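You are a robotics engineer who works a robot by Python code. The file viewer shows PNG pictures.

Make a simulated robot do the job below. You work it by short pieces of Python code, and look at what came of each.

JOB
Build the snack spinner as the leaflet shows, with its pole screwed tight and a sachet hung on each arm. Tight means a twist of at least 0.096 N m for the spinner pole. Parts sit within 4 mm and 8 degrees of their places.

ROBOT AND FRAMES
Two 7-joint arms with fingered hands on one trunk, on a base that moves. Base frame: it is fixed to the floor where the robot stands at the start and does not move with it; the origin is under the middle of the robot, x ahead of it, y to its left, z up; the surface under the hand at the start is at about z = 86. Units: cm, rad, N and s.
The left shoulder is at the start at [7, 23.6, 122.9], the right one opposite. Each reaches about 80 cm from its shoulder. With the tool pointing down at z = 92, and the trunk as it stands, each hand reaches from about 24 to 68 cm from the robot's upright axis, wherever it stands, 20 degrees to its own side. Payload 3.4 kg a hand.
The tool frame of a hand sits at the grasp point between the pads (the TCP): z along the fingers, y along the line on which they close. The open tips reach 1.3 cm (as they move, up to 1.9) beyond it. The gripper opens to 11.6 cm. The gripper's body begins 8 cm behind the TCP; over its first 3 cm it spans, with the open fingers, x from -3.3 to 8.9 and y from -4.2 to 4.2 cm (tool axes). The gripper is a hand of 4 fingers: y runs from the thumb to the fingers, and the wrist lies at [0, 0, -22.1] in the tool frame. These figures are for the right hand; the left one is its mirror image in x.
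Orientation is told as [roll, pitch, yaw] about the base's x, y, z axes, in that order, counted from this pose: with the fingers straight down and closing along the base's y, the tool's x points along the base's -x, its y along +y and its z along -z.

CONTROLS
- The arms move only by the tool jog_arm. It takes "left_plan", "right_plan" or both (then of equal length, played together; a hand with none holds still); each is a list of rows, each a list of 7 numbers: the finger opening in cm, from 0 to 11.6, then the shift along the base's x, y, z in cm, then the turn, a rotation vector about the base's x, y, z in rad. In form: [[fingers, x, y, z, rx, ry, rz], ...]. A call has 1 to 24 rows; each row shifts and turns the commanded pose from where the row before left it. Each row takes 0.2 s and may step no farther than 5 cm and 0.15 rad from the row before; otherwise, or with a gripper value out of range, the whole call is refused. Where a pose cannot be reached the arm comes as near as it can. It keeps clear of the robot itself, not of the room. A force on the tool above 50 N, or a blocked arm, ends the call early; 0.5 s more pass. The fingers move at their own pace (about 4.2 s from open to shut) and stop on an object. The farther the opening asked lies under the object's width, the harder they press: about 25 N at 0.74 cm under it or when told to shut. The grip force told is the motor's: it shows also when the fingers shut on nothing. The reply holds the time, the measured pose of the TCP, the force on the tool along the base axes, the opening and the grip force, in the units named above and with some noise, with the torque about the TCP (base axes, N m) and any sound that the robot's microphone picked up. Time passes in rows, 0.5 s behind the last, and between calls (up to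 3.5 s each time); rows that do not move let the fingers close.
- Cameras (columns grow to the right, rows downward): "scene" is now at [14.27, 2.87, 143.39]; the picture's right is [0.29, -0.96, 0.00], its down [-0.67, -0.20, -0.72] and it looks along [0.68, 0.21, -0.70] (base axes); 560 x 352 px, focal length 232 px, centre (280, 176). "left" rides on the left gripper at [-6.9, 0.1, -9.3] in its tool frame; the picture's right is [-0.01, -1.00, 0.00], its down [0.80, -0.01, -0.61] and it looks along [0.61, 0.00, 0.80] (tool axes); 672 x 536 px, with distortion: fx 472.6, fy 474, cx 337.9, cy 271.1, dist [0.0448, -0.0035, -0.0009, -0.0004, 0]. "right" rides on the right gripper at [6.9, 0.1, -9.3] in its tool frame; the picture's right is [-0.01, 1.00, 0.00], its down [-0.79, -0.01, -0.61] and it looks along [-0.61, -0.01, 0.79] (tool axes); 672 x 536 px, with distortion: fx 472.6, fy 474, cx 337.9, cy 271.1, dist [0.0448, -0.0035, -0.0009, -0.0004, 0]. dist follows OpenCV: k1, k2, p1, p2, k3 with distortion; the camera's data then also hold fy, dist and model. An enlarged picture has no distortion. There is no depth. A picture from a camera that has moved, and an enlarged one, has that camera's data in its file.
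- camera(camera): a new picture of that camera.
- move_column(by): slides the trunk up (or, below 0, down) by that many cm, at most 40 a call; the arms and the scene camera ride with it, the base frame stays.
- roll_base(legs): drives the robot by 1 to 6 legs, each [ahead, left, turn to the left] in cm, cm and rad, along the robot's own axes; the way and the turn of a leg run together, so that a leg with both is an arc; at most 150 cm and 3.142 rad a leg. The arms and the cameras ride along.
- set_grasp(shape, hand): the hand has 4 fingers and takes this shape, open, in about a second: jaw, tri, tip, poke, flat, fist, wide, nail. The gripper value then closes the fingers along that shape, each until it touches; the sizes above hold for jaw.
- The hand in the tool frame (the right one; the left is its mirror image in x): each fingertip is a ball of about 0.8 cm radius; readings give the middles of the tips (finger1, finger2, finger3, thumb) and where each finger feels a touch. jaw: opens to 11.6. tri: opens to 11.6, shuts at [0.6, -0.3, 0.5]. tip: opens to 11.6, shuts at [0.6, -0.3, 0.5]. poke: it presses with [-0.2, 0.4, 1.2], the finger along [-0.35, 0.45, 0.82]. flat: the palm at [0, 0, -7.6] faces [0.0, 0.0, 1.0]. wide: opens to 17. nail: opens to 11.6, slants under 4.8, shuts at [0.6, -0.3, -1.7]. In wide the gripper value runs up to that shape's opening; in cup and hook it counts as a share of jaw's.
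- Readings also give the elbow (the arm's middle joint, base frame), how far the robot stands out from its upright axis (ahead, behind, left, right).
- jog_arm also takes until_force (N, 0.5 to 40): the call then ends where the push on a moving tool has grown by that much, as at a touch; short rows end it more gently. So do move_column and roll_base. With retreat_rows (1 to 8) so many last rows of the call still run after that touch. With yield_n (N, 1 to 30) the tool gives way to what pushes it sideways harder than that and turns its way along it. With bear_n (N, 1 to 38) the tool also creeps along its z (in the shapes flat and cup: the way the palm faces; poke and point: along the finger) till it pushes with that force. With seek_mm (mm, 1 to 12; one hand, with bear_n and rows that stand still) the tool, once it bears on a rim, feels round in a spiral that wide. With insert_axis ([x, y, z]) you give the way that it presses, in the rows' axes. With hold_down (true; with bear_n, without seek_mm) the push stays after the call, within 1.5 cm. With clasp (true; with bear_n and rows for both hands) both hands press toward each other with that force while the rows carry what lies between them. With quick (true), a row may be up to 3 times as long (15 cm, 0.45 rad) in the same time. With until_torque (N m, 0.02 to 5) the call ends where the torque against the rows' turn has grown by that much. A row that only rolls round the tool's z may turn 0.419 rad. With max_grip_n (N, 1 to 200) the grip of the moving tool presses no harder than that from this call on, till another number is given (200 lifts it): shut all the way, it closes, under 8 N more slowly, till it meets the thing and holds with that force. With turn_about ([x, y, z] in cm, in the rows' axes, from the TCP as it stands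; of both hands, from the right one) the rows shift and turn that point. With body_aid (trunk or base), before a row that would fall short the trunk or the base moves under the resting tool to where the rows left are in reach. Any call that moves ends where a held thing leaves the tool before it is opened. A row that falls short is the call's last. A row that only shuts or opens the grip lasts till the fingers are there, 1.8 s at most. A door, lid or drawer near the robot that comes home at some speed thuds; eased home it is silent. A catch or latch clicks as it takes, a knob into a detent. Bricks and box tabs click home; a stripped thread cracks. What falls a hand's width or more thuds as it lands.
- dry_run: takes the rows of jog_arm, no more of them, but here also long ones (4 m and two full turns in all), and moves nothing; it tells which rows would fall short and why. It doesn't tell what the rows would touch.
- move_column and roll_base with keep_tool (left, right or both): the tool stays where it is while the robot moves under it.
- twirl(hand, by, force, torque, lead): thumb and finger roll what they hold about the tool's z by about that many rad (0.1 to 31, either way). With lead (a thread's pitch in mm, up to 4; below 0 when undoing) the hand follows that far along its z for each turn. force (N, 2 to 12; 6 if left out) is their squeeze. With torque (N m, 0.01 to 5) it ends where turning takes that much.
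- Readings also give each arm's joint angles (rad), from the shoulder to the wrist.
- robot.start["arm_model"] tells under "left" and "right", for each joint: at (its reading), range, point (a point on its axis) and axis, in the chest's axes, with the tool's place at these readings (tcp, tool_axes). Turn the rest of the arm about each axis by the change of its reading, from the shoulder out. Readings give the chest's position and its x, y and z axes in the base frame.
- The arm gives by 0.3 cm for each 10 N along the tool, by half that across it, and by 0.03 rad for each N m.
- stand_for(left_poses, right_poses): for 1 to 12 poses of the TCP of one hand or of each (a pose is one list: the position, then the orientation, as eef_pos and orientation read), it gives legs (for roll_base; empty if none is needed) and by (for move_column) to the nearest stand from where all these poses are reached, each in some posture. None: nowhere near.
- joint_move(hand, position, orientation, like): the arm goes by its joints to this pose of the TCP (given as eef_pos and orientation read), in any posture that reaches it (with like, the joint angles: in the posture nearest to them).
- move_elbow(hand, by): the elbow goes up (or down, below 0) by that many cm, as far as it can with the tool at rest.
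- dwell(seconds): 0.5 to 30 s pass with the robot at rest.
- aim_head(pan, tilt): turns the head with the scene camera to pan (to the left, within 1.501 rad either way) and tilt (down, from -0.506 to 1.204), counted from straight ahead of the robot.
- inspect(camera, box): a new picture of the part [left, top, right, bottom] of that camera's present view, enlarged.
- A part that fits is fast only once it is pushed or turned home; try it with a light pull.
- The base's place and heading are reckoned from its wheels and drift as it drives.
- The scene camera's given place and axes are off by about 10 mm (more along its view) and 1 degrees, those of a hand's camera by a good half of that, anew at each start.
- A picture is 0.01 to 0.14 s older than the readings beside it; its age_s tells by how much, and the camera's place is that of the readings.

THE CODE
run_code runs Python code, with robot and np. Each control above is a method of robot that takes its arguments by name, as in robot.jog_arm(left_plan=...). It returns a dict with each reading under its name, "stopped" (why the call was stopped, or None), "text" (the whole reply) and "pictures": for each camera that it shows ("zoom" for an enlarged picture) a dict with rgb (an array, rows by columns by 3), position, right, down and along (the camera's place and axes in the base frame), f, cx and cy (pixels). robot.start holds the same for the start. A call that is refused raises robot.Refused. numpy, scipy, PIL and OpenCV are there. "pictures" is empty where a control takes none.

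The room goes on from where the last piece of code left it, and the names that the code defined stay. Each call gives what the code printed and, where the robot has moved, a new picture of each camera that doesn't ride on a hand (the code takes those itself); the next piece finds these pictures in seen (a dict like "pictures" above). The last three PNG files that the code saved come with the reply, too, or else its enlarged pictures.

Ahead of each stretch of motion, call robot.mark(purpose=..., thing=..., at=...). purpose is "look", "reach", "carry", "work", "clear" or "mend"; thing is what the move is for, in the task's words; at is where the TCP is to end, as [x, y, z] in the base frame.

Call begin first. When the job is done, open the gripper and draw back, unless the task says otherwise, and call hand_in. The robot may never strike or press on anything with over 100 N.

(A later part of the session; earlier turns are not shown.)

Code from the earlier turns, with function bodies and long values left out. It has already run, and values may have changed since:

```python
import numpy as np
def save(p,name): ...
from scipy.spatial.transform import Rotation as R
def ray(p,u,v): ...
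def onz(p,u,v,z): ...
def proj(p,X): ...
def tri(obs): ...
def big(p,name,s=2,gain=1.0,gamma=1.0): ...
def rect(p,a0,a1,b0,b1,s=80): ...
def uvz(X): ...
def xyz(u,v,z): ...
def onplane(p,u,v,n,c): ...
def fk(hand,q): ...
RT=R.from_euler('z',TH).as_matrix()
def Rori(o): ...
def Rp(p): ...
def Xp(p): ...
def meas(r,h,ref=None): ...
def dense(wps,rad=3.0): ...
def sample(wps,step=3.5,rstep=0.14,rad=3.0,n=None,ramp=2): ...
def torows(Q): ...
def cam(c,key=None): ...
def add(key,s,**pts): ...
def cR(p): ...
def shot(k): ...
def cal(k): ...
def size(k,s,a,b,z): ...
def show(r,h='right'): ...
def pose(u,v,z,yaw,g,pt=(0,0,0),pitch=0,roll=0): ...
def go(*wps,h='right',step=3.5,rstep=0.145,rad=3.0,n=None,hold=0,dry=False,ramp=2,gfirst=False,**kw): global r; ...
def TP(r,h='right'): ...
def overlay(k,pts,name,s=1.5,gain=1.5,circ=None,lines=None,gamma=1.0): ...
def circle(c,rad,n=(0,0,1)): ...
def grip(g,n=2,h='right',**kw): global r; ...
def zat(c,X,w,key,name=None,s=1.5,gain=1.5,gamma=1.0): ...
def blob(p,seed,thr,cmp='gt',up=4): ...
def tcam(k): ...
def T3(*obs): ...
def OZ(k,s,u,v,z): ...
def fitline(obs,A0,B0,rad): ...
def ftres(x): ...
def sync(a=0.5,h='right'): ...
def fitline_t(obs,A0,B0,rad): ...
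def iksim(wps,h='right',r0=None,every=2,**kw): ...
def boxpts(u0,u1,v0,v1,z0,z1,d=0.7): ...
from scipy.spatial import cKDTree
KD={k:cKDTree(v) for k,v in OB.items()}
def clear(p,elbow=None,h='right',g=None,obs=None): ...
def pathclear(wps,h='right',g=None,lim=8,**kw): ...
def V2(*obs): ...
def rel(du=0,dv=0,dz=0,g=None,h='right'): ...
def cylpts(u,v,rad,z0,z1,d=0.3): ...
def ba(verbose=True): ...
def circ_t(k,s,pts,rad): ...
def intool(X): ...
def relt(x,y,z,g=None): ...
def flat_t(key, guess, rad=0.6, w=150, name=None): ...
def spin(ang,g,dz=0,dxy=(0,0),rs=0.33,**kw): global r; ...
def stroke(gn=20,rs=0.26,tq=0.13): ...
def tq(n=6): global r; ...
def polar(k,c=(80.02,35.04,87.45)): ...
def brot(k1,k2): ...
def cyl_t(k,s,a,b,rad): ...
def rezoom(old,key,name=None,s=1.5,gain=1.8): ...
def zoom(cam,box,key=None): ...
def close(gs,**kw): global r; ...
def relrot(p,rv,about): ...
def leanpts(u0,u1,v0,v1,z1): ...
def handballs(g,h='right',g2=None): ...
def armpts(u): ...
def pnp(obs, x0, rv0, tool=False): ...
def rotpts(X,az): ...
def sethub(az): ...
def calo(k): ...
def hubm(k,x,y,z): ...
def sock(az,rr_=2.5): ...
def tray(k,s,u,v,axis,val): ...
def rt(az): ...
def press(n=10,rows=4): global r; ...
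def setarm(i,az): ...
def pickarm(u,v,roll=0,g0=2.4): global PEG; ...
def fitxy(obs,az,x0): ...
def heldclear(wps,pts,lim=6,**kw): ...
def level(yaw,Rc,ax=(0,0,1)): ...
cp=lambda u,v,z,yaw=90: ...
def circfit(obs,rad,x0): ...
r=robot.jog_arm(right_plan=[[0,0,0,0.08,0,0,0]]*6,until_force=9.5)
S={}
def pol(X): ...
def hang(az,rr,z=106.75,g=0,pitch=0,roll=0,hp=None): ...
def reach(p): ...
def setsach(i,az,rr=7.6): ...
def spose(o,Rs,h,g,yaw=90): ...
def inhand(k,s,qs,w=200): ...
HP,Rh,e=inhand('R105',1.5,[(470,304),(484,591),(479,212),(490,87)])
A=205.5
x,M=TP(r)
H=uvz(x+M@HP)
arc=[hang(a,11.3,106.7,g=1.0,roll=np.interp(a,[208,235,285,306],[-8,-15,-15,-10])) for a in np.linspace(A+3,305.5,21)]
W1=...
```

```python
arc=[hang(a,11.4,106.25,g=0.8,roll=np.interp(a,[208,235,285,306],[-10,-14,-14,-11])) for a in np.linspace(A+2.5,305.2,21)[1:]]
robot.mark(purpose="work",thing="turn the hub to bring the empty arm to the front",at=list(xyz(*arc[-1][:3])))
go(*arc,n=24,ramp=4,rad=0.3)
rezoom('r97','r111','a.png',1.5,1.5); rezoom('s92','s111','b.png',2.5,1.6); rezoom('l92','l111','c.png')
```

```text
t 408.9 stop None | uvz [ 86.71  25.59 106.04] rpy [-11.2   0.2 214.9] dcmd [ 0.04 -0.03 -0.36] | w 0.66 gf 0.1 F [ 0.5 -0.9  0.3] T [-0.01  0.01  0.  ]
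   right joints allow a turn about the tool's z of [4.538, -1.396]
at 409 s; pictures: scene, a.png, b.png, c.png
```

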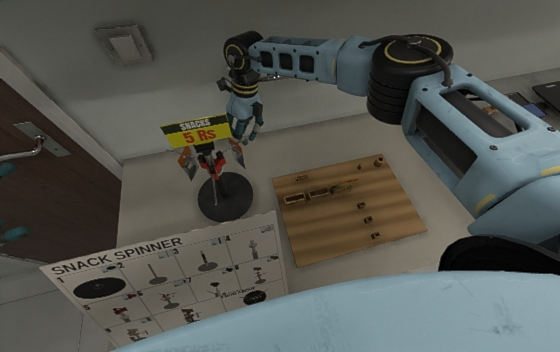

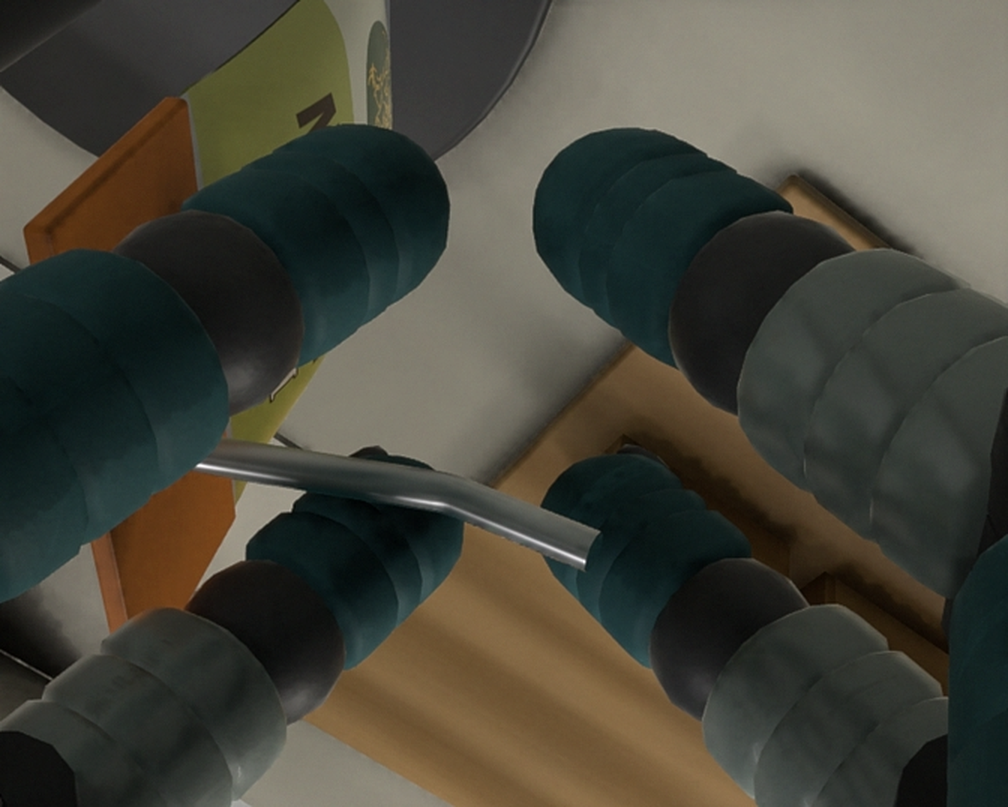

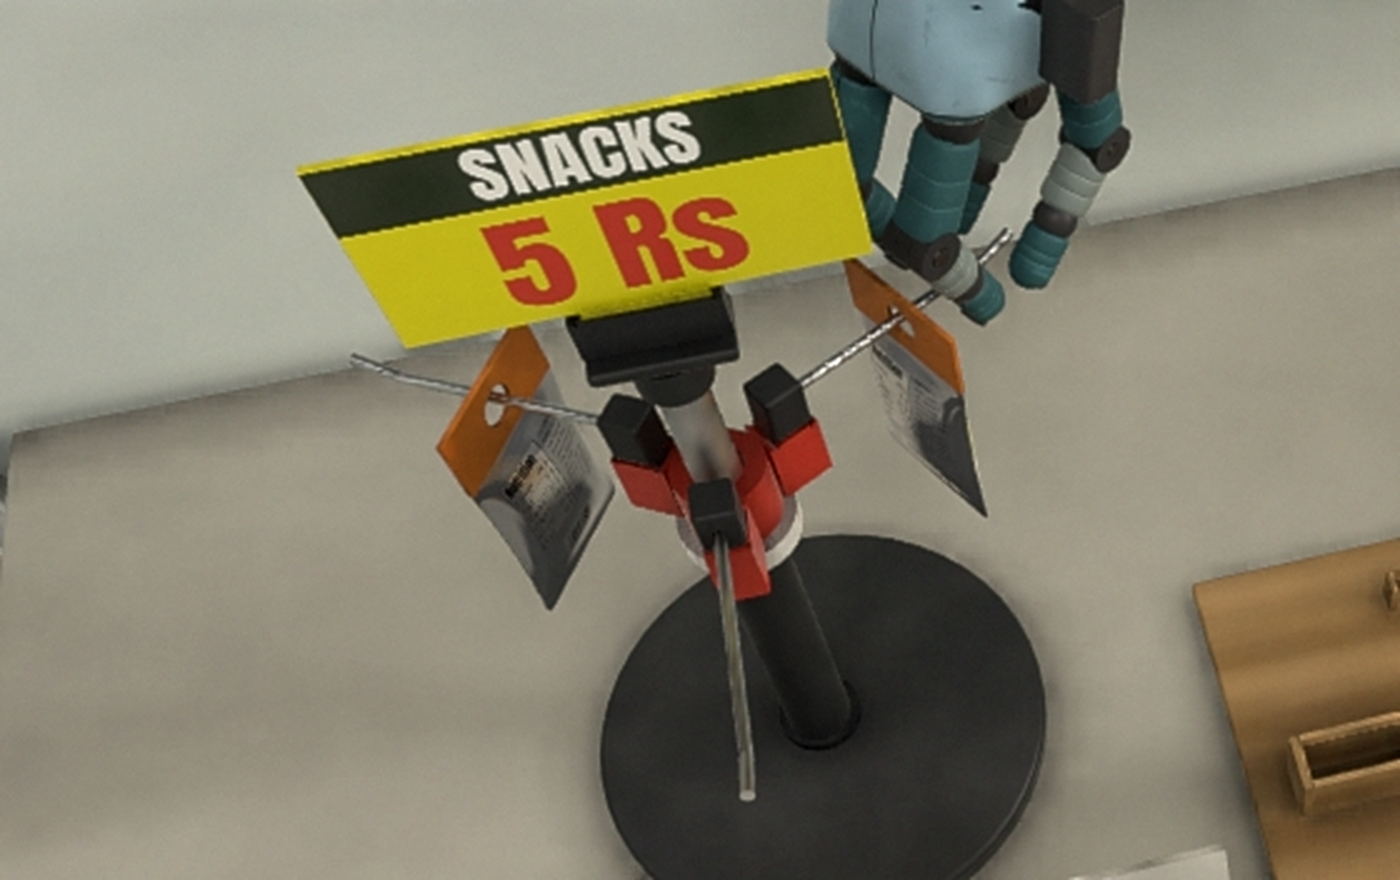

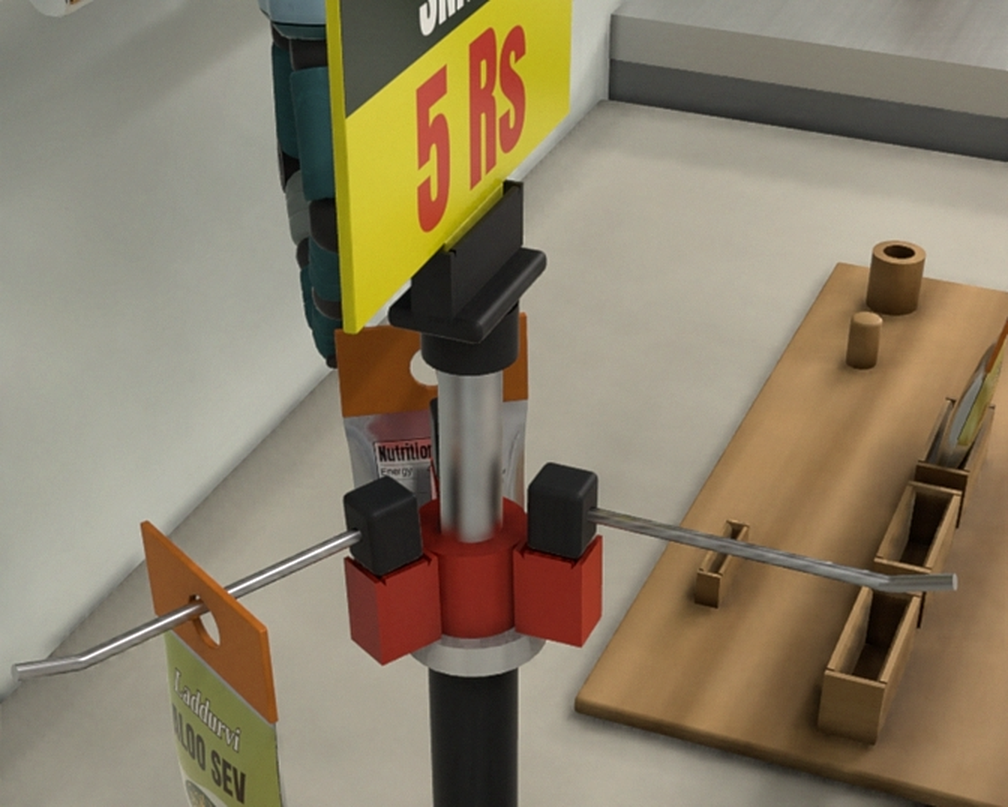

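```python
for n,a,b in [('t180',(748,796),(955,582)),('b180',(745,763),(886,583)),('r180',(721,535),(592,515)),('t60',(351,358),(17,672)),('h60',(496,396),(199,607))]:
    X,e=T3(('s111',2.5,*a),('l111',1.5,*b)); print(n,X,pol(X),e)
setarm(1,299.5); setarm(2,59.5); setarm(3,179.5); setsach(1,299.5,7.8); setsach(2,59.5,7.7)
try: sethub(179.5)
except Exception as ex: print(ex)
o1,R1=S[1][0]+[0.1,0.05,0.2],S[1][1]
W=[hang(303.5,11.8,107.2,g=0.8,roll=-11),hang(302,13.0,109.8,g=1.0,roll=-10),pose(83,14,109.5,175,1.7,roll=-11),spose(o1,R1,9,1.7),spose(o1,R1,3.8,1.7)]
print(W[-1]); pathclear(W,lim=4,rad=1.5,step=0.5); print([reach(p) for p in W]); iksim(W,every=4)
```

```text
t180 [ 67.62   35.149 107.159] [ 12.41 179.5  107.16] [0.06, 0.06]
b180 [ 69.08   35.187 106.633] [ 10.95 179.23 106.63] [0.08, 0.08]
r180 [ 76.782  35.027 106.602] [  3.25 180.22 106.6 ] [0.08, 0.08]
t60 [ 86.508  45.93  106.554] [ 12.67  59.25 106.55] [0.1, 0.1]
h60 [ 84.339  41.626 106.004] [  7.87  56.8  106.  ] [0.04, 0.04]
[70.179 -1.597 99.704 -0.233  0.048  1.57   1.7  ]
{'s1': (1.0, 83), 'rail': (3.0, 0), 'w1': (-0.1, 0), 'sign': (3.1, 5), 'hs1': (0.7, 0)} 84
[54.2, 53.6, 45.3, 29.1, 32.6]
0 [ 1.44  0.15 -1.75  0.9  -1.35  1.32 -1.47] elb [ 66.   4. 135.] wr [ 89.  22. 128.]
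4 [ 1.54  0.45 -1.77  1.29 -1.37  1.27 -1.06] elb [ 64.  -4. 138.] wr [ 86.  16. 132.]
8 [ 1.59  0.8  -1.85  1.69 -1.5   1.13 -0.47] elb [ 60. -13. 139.] wr [ 80.   8. 131.]
12 [ 1.61  1.08 -1.94  2.02 -1.76  1.06  0.18] elb [ 54. -18. 139.] wr [ 73.   4. 129.]
16 [ 1.58  1.32 -2.01  2.23 -2.04  1.1   0.78] elb [ 48. -21. 138.] wr [ 66.   1. 127.]
20 [ 1.45  1.3  -2.08  2.16 -2.24  1.    1.09] elb [ 48. -21. 136.] wr [ 65.  -1. 121.]
at 409 s; pictures: none, as the robot has not moved
```

```python
go(*W,rad=1.5,dry=True)
robot.mark(purpose="reach",thing="third sachet",at=list(xyz(*spose(o1,R1,0.4,1.7)[:3])))
go(*W,rad=1.5,ramp=3)
rezoom('r103','r112','a.png',1.5,1.5); rezoom('s92','s112','b.png',2.5,1.6); zat('left',(71,-2,96),112,'l112','c.png',1.5,1.8)
```

```text
19 every row is in reach
right fingertips at the last pose, as now bent (base frame): [[69.0, 7.2, 98.8], [68.3, 10.9, 98.7], [70.6, 11.3, 99.2], [71.2, 7.5, 99.3]]
t 413.8 stop None | uvz [70.24 -1.52 99.46] rpy [-13.2   2.8  89.8] dcmd [ 0.06  0.08 -0.24] | w 1.58 gf 0.0 F [-0.7  0.1  0.1] T [-0.03 -0.01 -0.01]
   right joints allow a turn about the tool's z of [1.92, -4.189]
at 414 s; pictures: scene, a.png, b.png, c.png
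```

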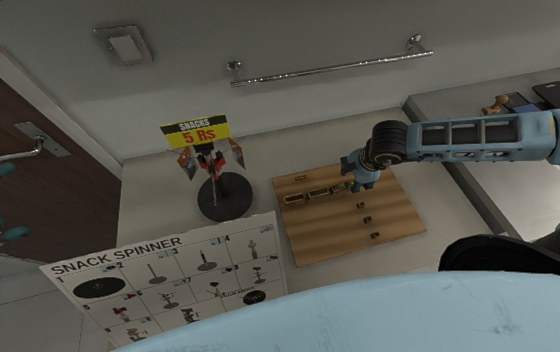

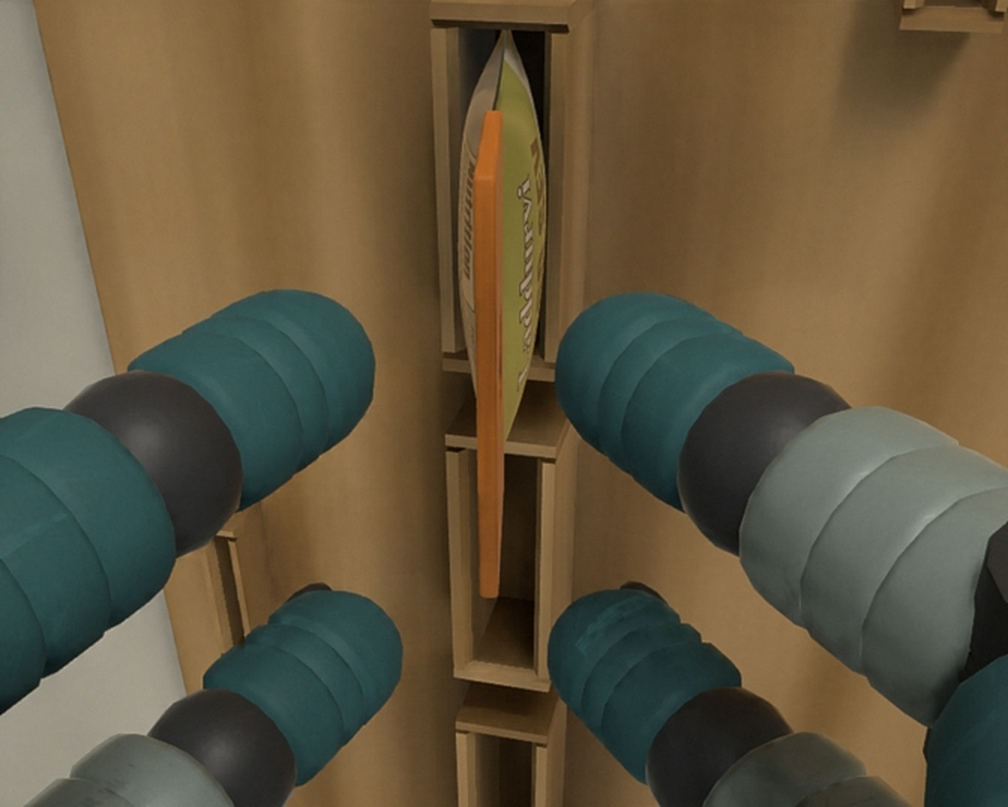

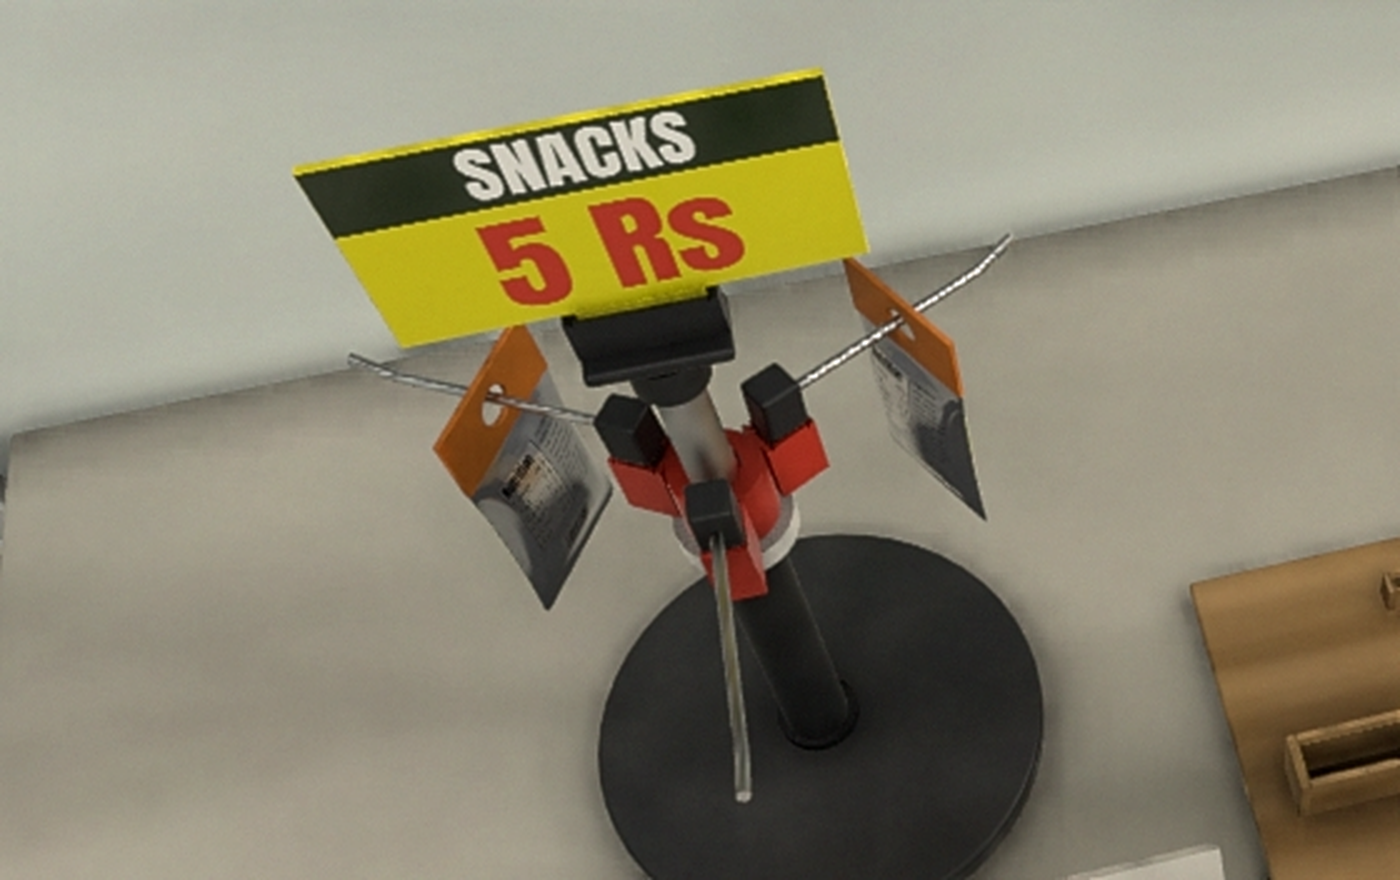

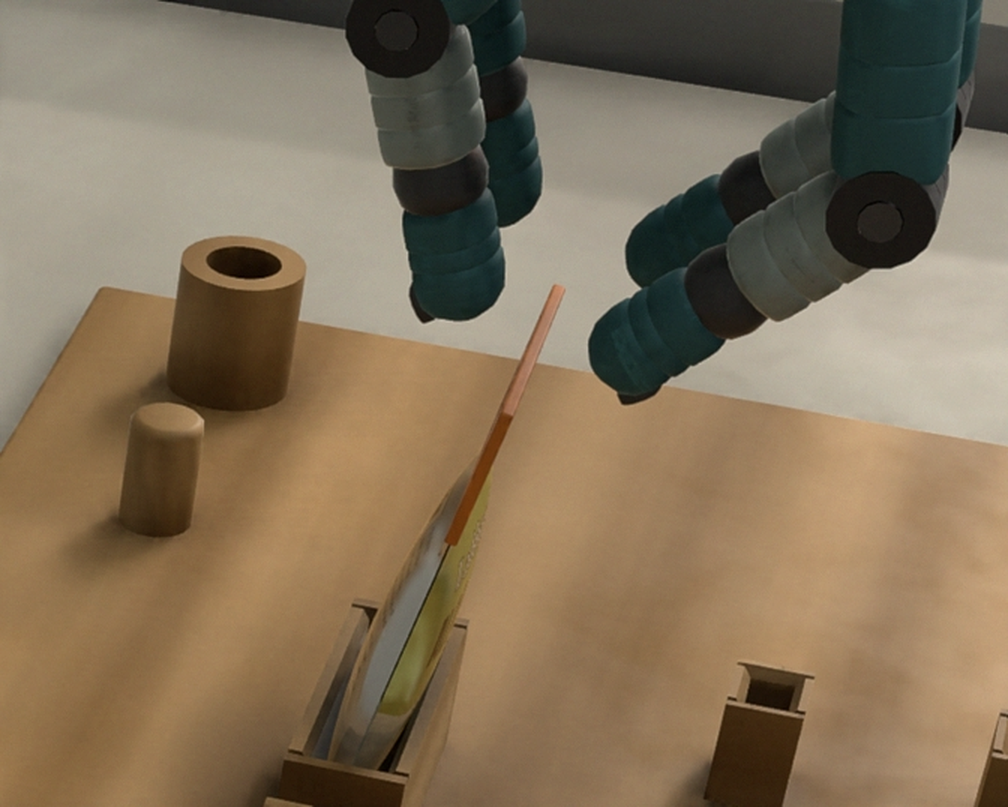

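```python
o,Rh,e=inhand('r112',1.5,[(487,179),(489,597),(493,111)]); print(o,Rh.as_euler('xyz',degrees=True),e, intool(o1))
a,e1=T3(('r112',1.5,487,179),('l112',1.5,559,286)); b,e2=T3(('r112',1.5,489,597),('l112',1.5,507,416)); print(a,b,intool(a),intool(b),e1,e2)
```

```text
[0.265 0.209 3.611] [-0.711 -2.355  0.658] [ 0.   0.   0.  -0.  -0.  -0.  -0.1 -0.4  0.1] [ 0.081 -0.005  3.553]
[70.712 -4.705 97.115] [70.689  0.834 97.123] [3.063 0.101 2.542] [-2.468  0.074  2.261] [0.01, 0.01] [0.03, 0.03]
at 414 s; pictures: none, as the robot has not moved
```

```python
R1=R.from_euler('y',-13.7,degrees=True); o1=(a+b)/2+R1.apply([0,0,-1.35]); print(o1)
cmp_=np.array([-0.06-0.12,-0.03,0.3])
go(spose(o1+cmp_,R1,2.8,1.6),spose(o1+cmp_,R1,0.35,1.6),step=1.0,rad=0.5,until_force=3)
print(intool(o1))
rezoom('r103','r113','a.png',1.5,1.5); rezoom('l112','l113','b.png')
```

```text
[71.021 -1.936 95.808]
t 415.9 stop None | uvz [70.8  -2.   96.21] rpy [-13.8   0.2  89.7] dcmd [ 0.04 -0.04 -0.24] | w 1.49 gf 0.1 F [-0.5 -0.8  0.1] T [ 0.01 -0.02 -0.04]
   right joints allow a turn about the tool's z of [1.92, -4.189]
[-0.071 -0.118  0.443]
at 416 s; pictures: scene, a.png, b.png
```

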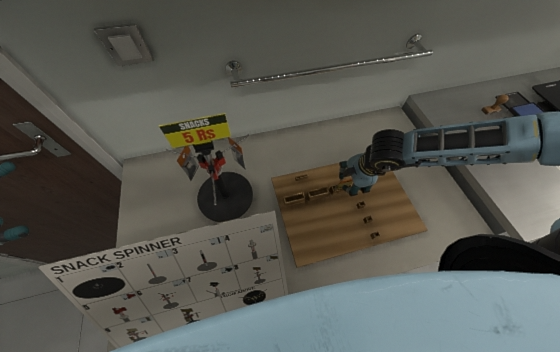

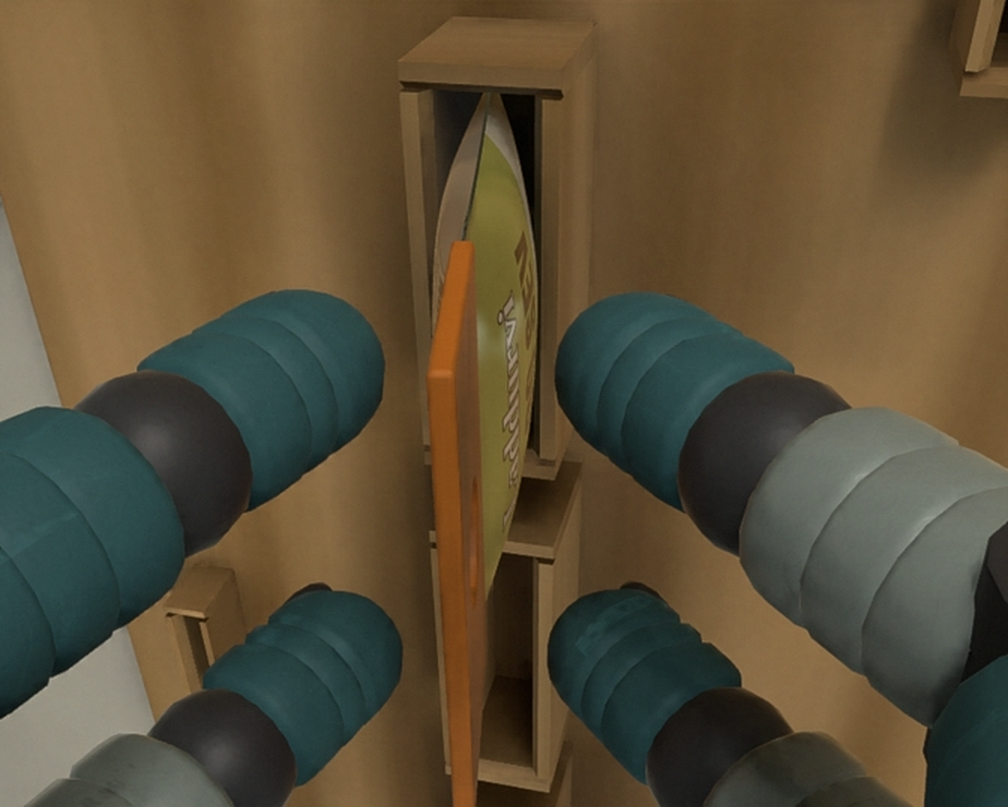

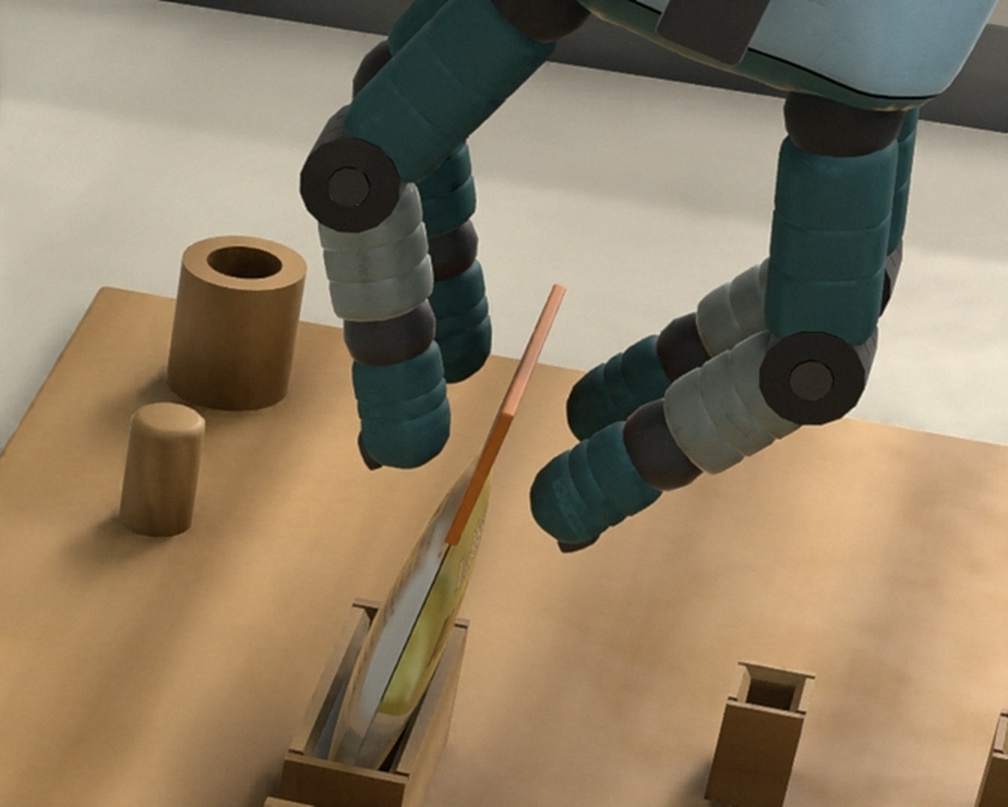

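```python
close([1.2,0.8,0.4,0.0,0.0,0.0])
assert all(t is not None for t in r['right_touch'])
robot.mark(purpose="carry",thing="third sachet onto the front arm",at=list(xyz(*hang(179.5,7.6,106.5)[:3])))
go(rel(-0.8,0,4.0),step=1.2,until_force=5,ramp=1)
big(cam('right','R114'),'a.png',1.5,1.5); big(cam('left','L114'),'b.png',1.5,1.6); big(zoom('scene',[120,110,320,260],'s114'),'c.png',2.5,1.5)
```

```text
t 417.4 stop None | uvz [70.8  -1.98 96.2 ] rpy [-13.8   0.2  89.7] dcmd [ 0.04 -0.02 -0.25] | w 0.75 gf 24.8 F [-0.8  0.  -0.1] T [-0.01 -0.01  0.01]
   left_mean force [0.07, 0.06, -0.23]
   right_mean force [0.01, -0.02, 0.13]
   right_touch [[1.87, 0.04, 0.19], [-1.89, 0.15, 0.24], [-1.81, -0.15, 0.2], [1.95, -0.17, 0.22]]
   right joints allow a turn about the tool's z of [1.92, -4.189]
[[1.93, 0.49, 0.19], [-1.92, 0.59, 0.19], [-1.89, -0.52, 0.26], [1.88, -0.73, 0.21]]
t 419.6 stop None | uvz [ 70.05  -1.97 100.31] rpy [-13.8   0.1  89.8] dcmd [ 0.09 -0.   -0.14] | w 0.75 gf 24.8 F [-0.  -0.3  0.3] T [-0.01  0.01 -0.01]
   right_touch [[1.9, -0.09, 0.22], [-1.88, 0.13, 0.2], [-1.83, -0.18, 0.26], [1.92, -0.22, 0.15]]
   right joints allow a turn about the tool's z of [1.92, -4.014]
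at 420 s; pictures: scene, a.png, b.png, c.png
```

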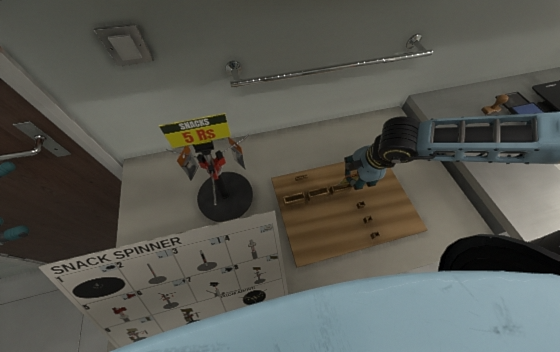

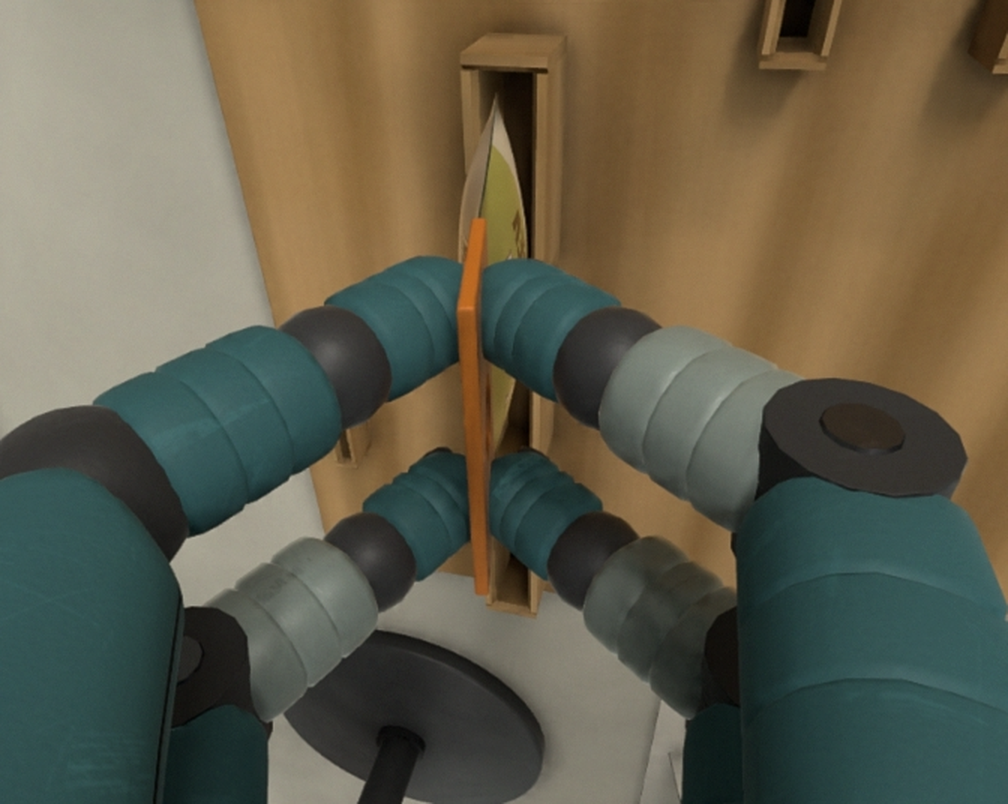

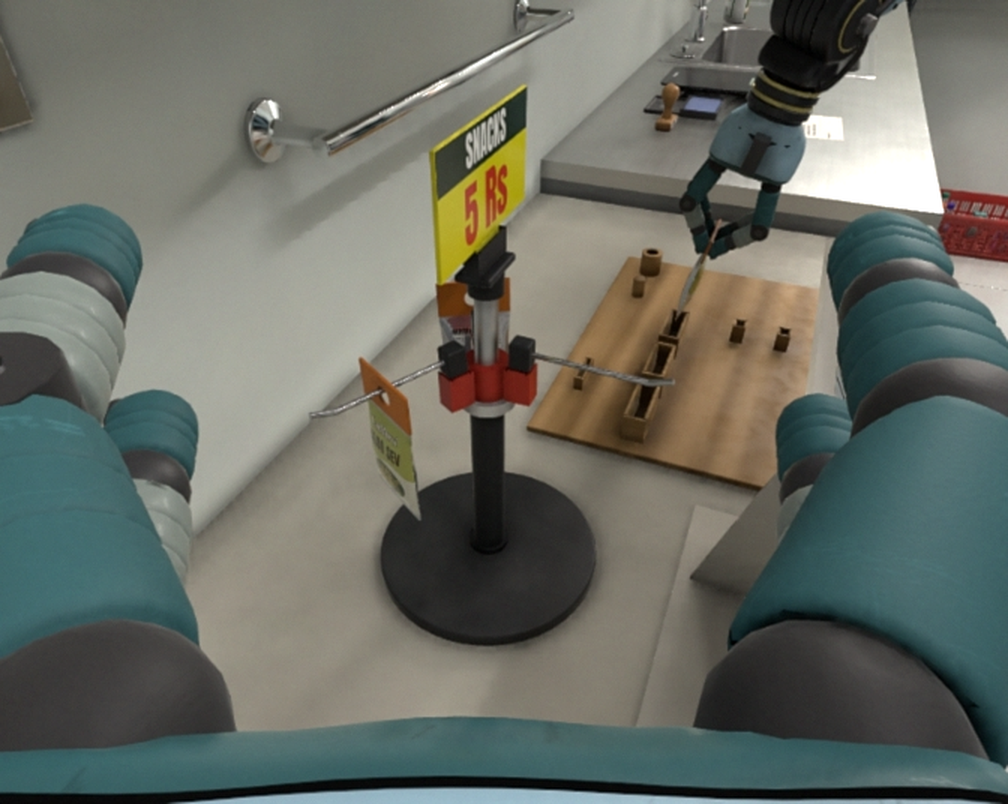

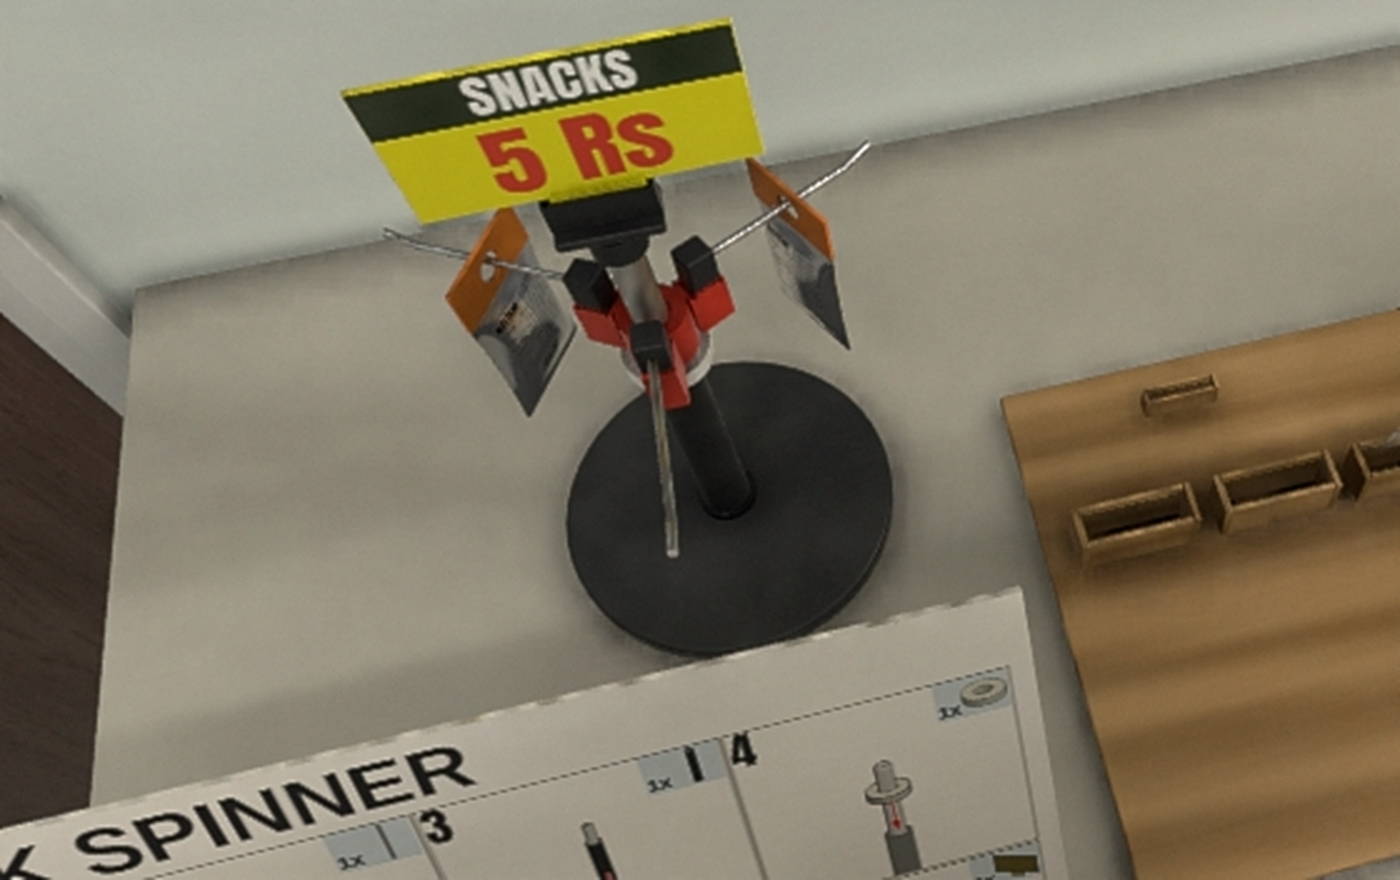

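```python
HP,Rh,e=inhand('R114',1.5,[(466,310),(482,594),(479,219),(498,92)]); print(HP,Rh.as_euler('xyz',degrees=True),e); HP[1]=-0.1
KD.pop('s1',None)
print(OZ('s114',2.5,1020,587,113.7),OZ('s114',2.5,2,828,113.7))
for n,a,b in [('t180',(743,796),(955,582))]:
    X,e=T3(('s112',2.5,*a),('l111',1.5,*b)); print(n,X,pol(X),e)
wire=np.vstack([np.linspace([76.8,35.05,106.7],[69.1,35.15,106.75],40),np.linspace([69.1,35.15,106.75],[67.6,35.15,107.27],10)]); KD['w3']=cKDTree(wire)
th=lambda x,z: 0.1 if z<1.4 else 0.1+0.75*np.sin(np.pi*(z-1.4)/7.65)**0.7*np.cos(np.pi*x/5.6)**0.7
SP=np.array([HP+Rh.apply((x,s*th(x,z),z)) for x in np.linspace(-2.75,2.75,12) for z in np.linspace(-1.35,9,22) for s in (1,-1)])
out=[]
for ro in (4,8,12,16,20):
  for u in np.arange(65.2,66.9,0.2):
    for z in np.arange(107.2,110.3,0.4):
        cl=[];
        for v in (31.5,33.25,35.15):
            p=pose(u,v,z,90,-0.4,HP,roll=ro); c=clear(p,obs=['leaf','w3']); X=(RT.T@Rp(p)@SP.T).T+p[:3]
            cl.append((c['leaf'],c['w3']-.15,KD['w3'].query(X)[0].min()-.15))
        cl=np.min(cl,0); out.append((round(cl.min(),2),ro,round(u,1),round(z,1),np.round(cl,1)))
for ro in (4,8,12,16,20): print(sorted([o for o in out if o[1]==ro],key=lambda o:-o[0])[:2])
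```

```text
[-0.102 -0.029  0.199] [-1.579 -0.018 -0.484] [-0.  -0.4 -0.   0.1  0.1  0.6 -0.  -0.3 -0.3 -0.  -0.1]
[ 60.419  23.128 113.7  ] [ 60.489  54.352 113.7  ]
t180 [ 67.602  35.175 107.168] [ 12.43 179.38 107.17] [0.04, 0.04]
[(np.float64(0.85), 4, np.float64(66.2), np.float64(109.2), array([0.9, 0.8, 1.1])), (np.float64(0.85), 4, np.float64(66.4), np.float64(109.2), array([1.1, 0.8, 0.9]))]
[(np.float64(1.1), 8, np.float64(66.2), np.float64(109.6), array([1.1, 1.2, 1.2])), (np.float64(1.1), 8, np.float64(66.2), np.float64(110.0), array([1.1, 1.6, 1.2]))]
[(np.float64(1.35), 12, np.float64(66.2), np.float64(110.0), array([1.5, 1.6, 1.4])), (np.float64(1.3), 12, np.float64(66.0), np.float64(110.0), array([1.3, 1.6, 1.6]))]
[(np.float64(1.6), 16, np.float64(66.0), np.float64(110.0), array([1.6, 1.6, 1.7])), (np.float64(1.54), 16, np.float64(66.2), np.float64(110.0), array([1.8, 1.6, 1.5]))]
[(np.float64(1.75), 20, np.float64(65.8), np.float64(110.0), array([1.8, 1.8, 2.1])), (np.float64(1.65), 20, np.float64(66.0), np.float64(110.0), array([2. , 1.6, 1.9]))]
at 420 s; pictures: none, as the robot has not moved
```

```python
A=179.4
W=[pose(69.5,2,108,90,0,HP,roll=-6),pose(66.9,20,110,90,0,HP,roll=10),pose(66.25,30,110,90,0,HP,roll=10),hang(A,13.8,110,roll=10),hang(A,13.55,107.55,roll=9)]
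pathclear(W,rad=1.2,lim=5,step=0.5); heldclear(W,SP,rad=1.2); print([reach(p) for p in W]); iksim(W,every=4)
go(*W,rad=1.2,step=2.8,ramp=4)
x,M=TP(r); H=uvz(x+M@HP); print(H,pol(H))
rezoom('r97','r115','a.png',1.5,1.5); zat('left',H+[3.5,0,0],200,'l115','c.png',1.5,2)
```

```text
{'leaf': (1.2, 74), 'w3': (1.1, 88)} 91
held {'leaf': (5.9, 55), 'h1': (1.9, 0), 'h2': (2.7, 0), 'w3': (1.1, 65)} 66
[30.2, 36.4, 41.0, 44.3, 44.7]
0 [ 1.48  1.36 -2.08  2.17 -2.19  0.96  1.03] elb [ 46. -21. 137.] wr [ 65.  -2. 122.]
4 [ 1.64  1.23 -1.95  2.25 -1.82  1.28  1.05] elb [ 50. -20. 139.] wr [ 67.   4. 130.]
8 [ 1.61  0.73 -1.84  2.06 -1.54  1.37  1.32] elb [ 61. -11. 139.] wr [ 70.  17. 132.]
12 [ 1.56  0.26 -1.77  1.77 -1.44  1.39  1.48] elb [ 66.   1. 138.] wr [ 70.  30. 132.]
15 [ 1.51  0.08 -1.79  1.59 -1.48  1.36  1.5 ] elb [ 66.   6. 137.] wr [ 70.  35. 130.]
t 424.0 stop None | uvz [ 66.39  35.18 107.53] rpy [ 9.2  0.5 89.5] dcmd [-0.02  0.09 -0.23] | w 0.74 gf 24.4 F [ 0.3 -0.6  0.4] T [ 0.01  0.01 -0.02]
   right_touch [[1.74, 0.06, 0.23], [-1.86, 0.09, 0.16], [-1.9, -0.18, 0.21], [1.86, -0.22, 0.23]]
   right joints allow a turn about the tool's z of [1.396, -4.363]
[ 66.455  35.283 107.317] [ 13.58 178.97 107.32]
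at 424 s; pictures: scene, a.png, c.png
```

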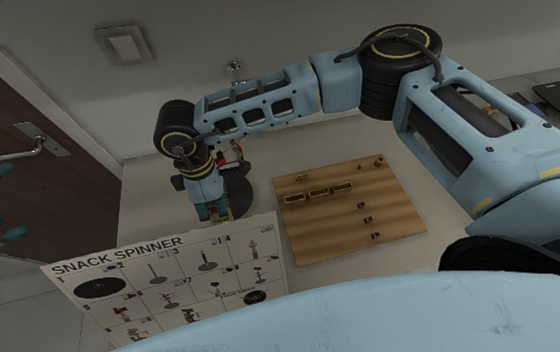

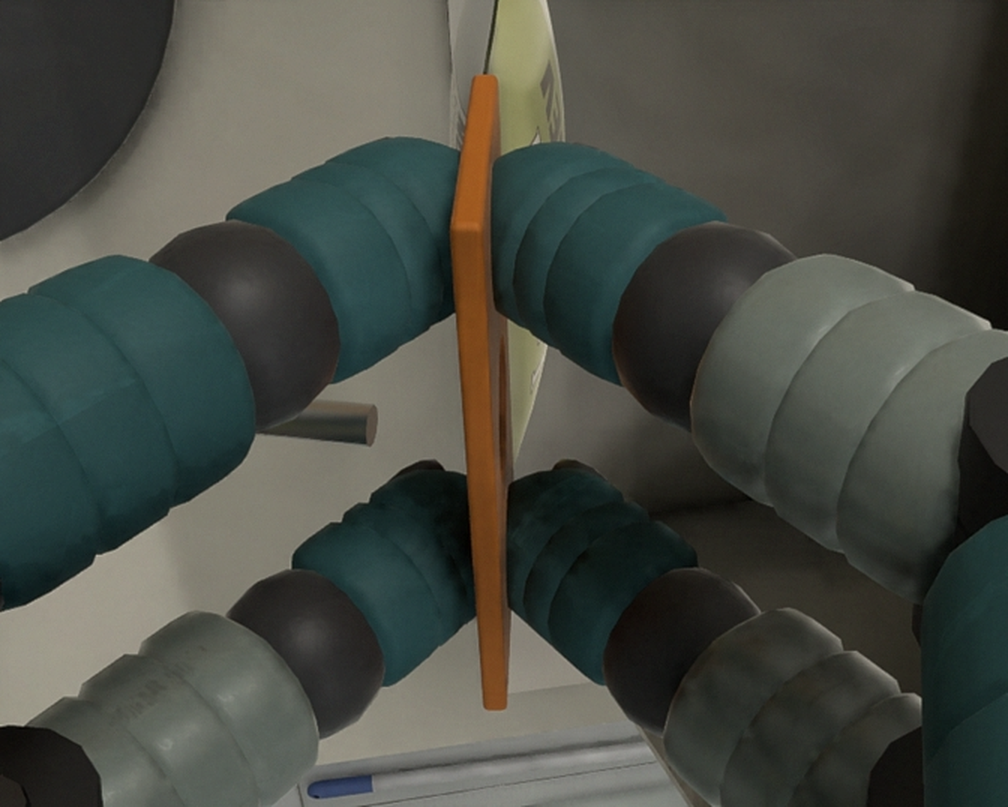

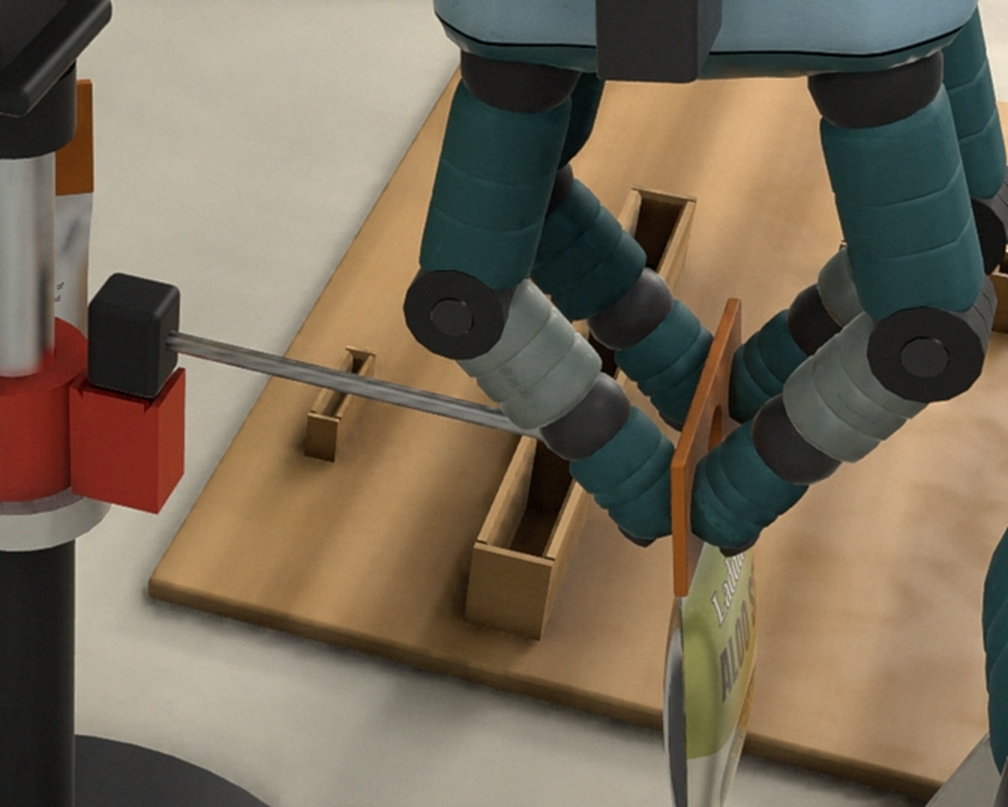

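```python
tip,e=T3(('r115',1.5,372,425),('l111',1.5,955,582)); print(tip,pol(tip),e,intool(tip))
a,e1=T3(('r115',1.5,466,231),('l115',1.5,734,300)); b,e2=T3(('r115',1.5,495,710),('l115',1.5,679,464)); print(intool(a),intool(b),e1,e2)
ho=(a+b)/2+uvz(M@np.array([0,0,1.35])); print(ho,pol(ho),intool(ho),pol(tip)-pol(ho))
```

```text
[ 67.576  35.264 107.207] [ 12.46 178.97 107.21] [0.02, 0.02] [-0.095 -1.224  0.129]
[ 2.742 -0.092 -1.17 ] [-2.657 -0.009 -1.163] [0.09, 0.09] [0.11, 0.11]
[ 66.407  35.138 107.341] [ 13.62 179.59 107.34] [ 0.043 -0.05   0.184] [-1.16 -0.62 -0.13]
at 424 s; pictures: none, as the robot has not moved
```

```python
A=179.2; pr=level(89.2,Rh); print(pr)
W=[hang(A,12.5,107.45,roll=8),hang(A,10.9,106.95,roll=5),hang(A,8.1,106.85,roll=pr[1]+0.7),hang(A,7.5,106.6,roll=pr[1])]
pathclear(W,lim=4,rad=0.3,step=0.3)
go(*W,step=0.45,rad=0.3,until_force=2.5,ramp=1)
x,M=TP(r); H=uvz(x+M@HP); print(H,pol(H))
rezoom('r97','r116','a.png',1.5,1.5); rezoom('l115','l116','c.png',1.5,2)
```

```text
[ 0.004 -1.579]
{'leaf': (1.9, 0), 'pole': (2.6, 22), 'hub': (2.5, 23), 'w3': (1.0, 22), 'cap': (2.1, 23), 'sign': (3.3, 22)} 24
t 427.5 stop None | uvz [ 72.62  35.02 106.55] rpy [-1.4  0.5 89.2] dcmd [ 0.19 -0.03 -0.25] | w 0.74 gf 25.3 F [ 0.7  0.6 -0.4] T [-0.04 -0.    0.03]
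   right_touch [[1.89, -0.04, 0.22], [-1.85, 0.07, 0.21], [-1.81, -0.19, 0.2], [1.83, -0.22, 0.14]]
   right joints allow a turn about the tool's z of [1.571, -4.363]
[ 72.723  35.118 106.352] [  7.31 179.39 106.35]
at 427 s; pictures: scene, a.png, c.png
```

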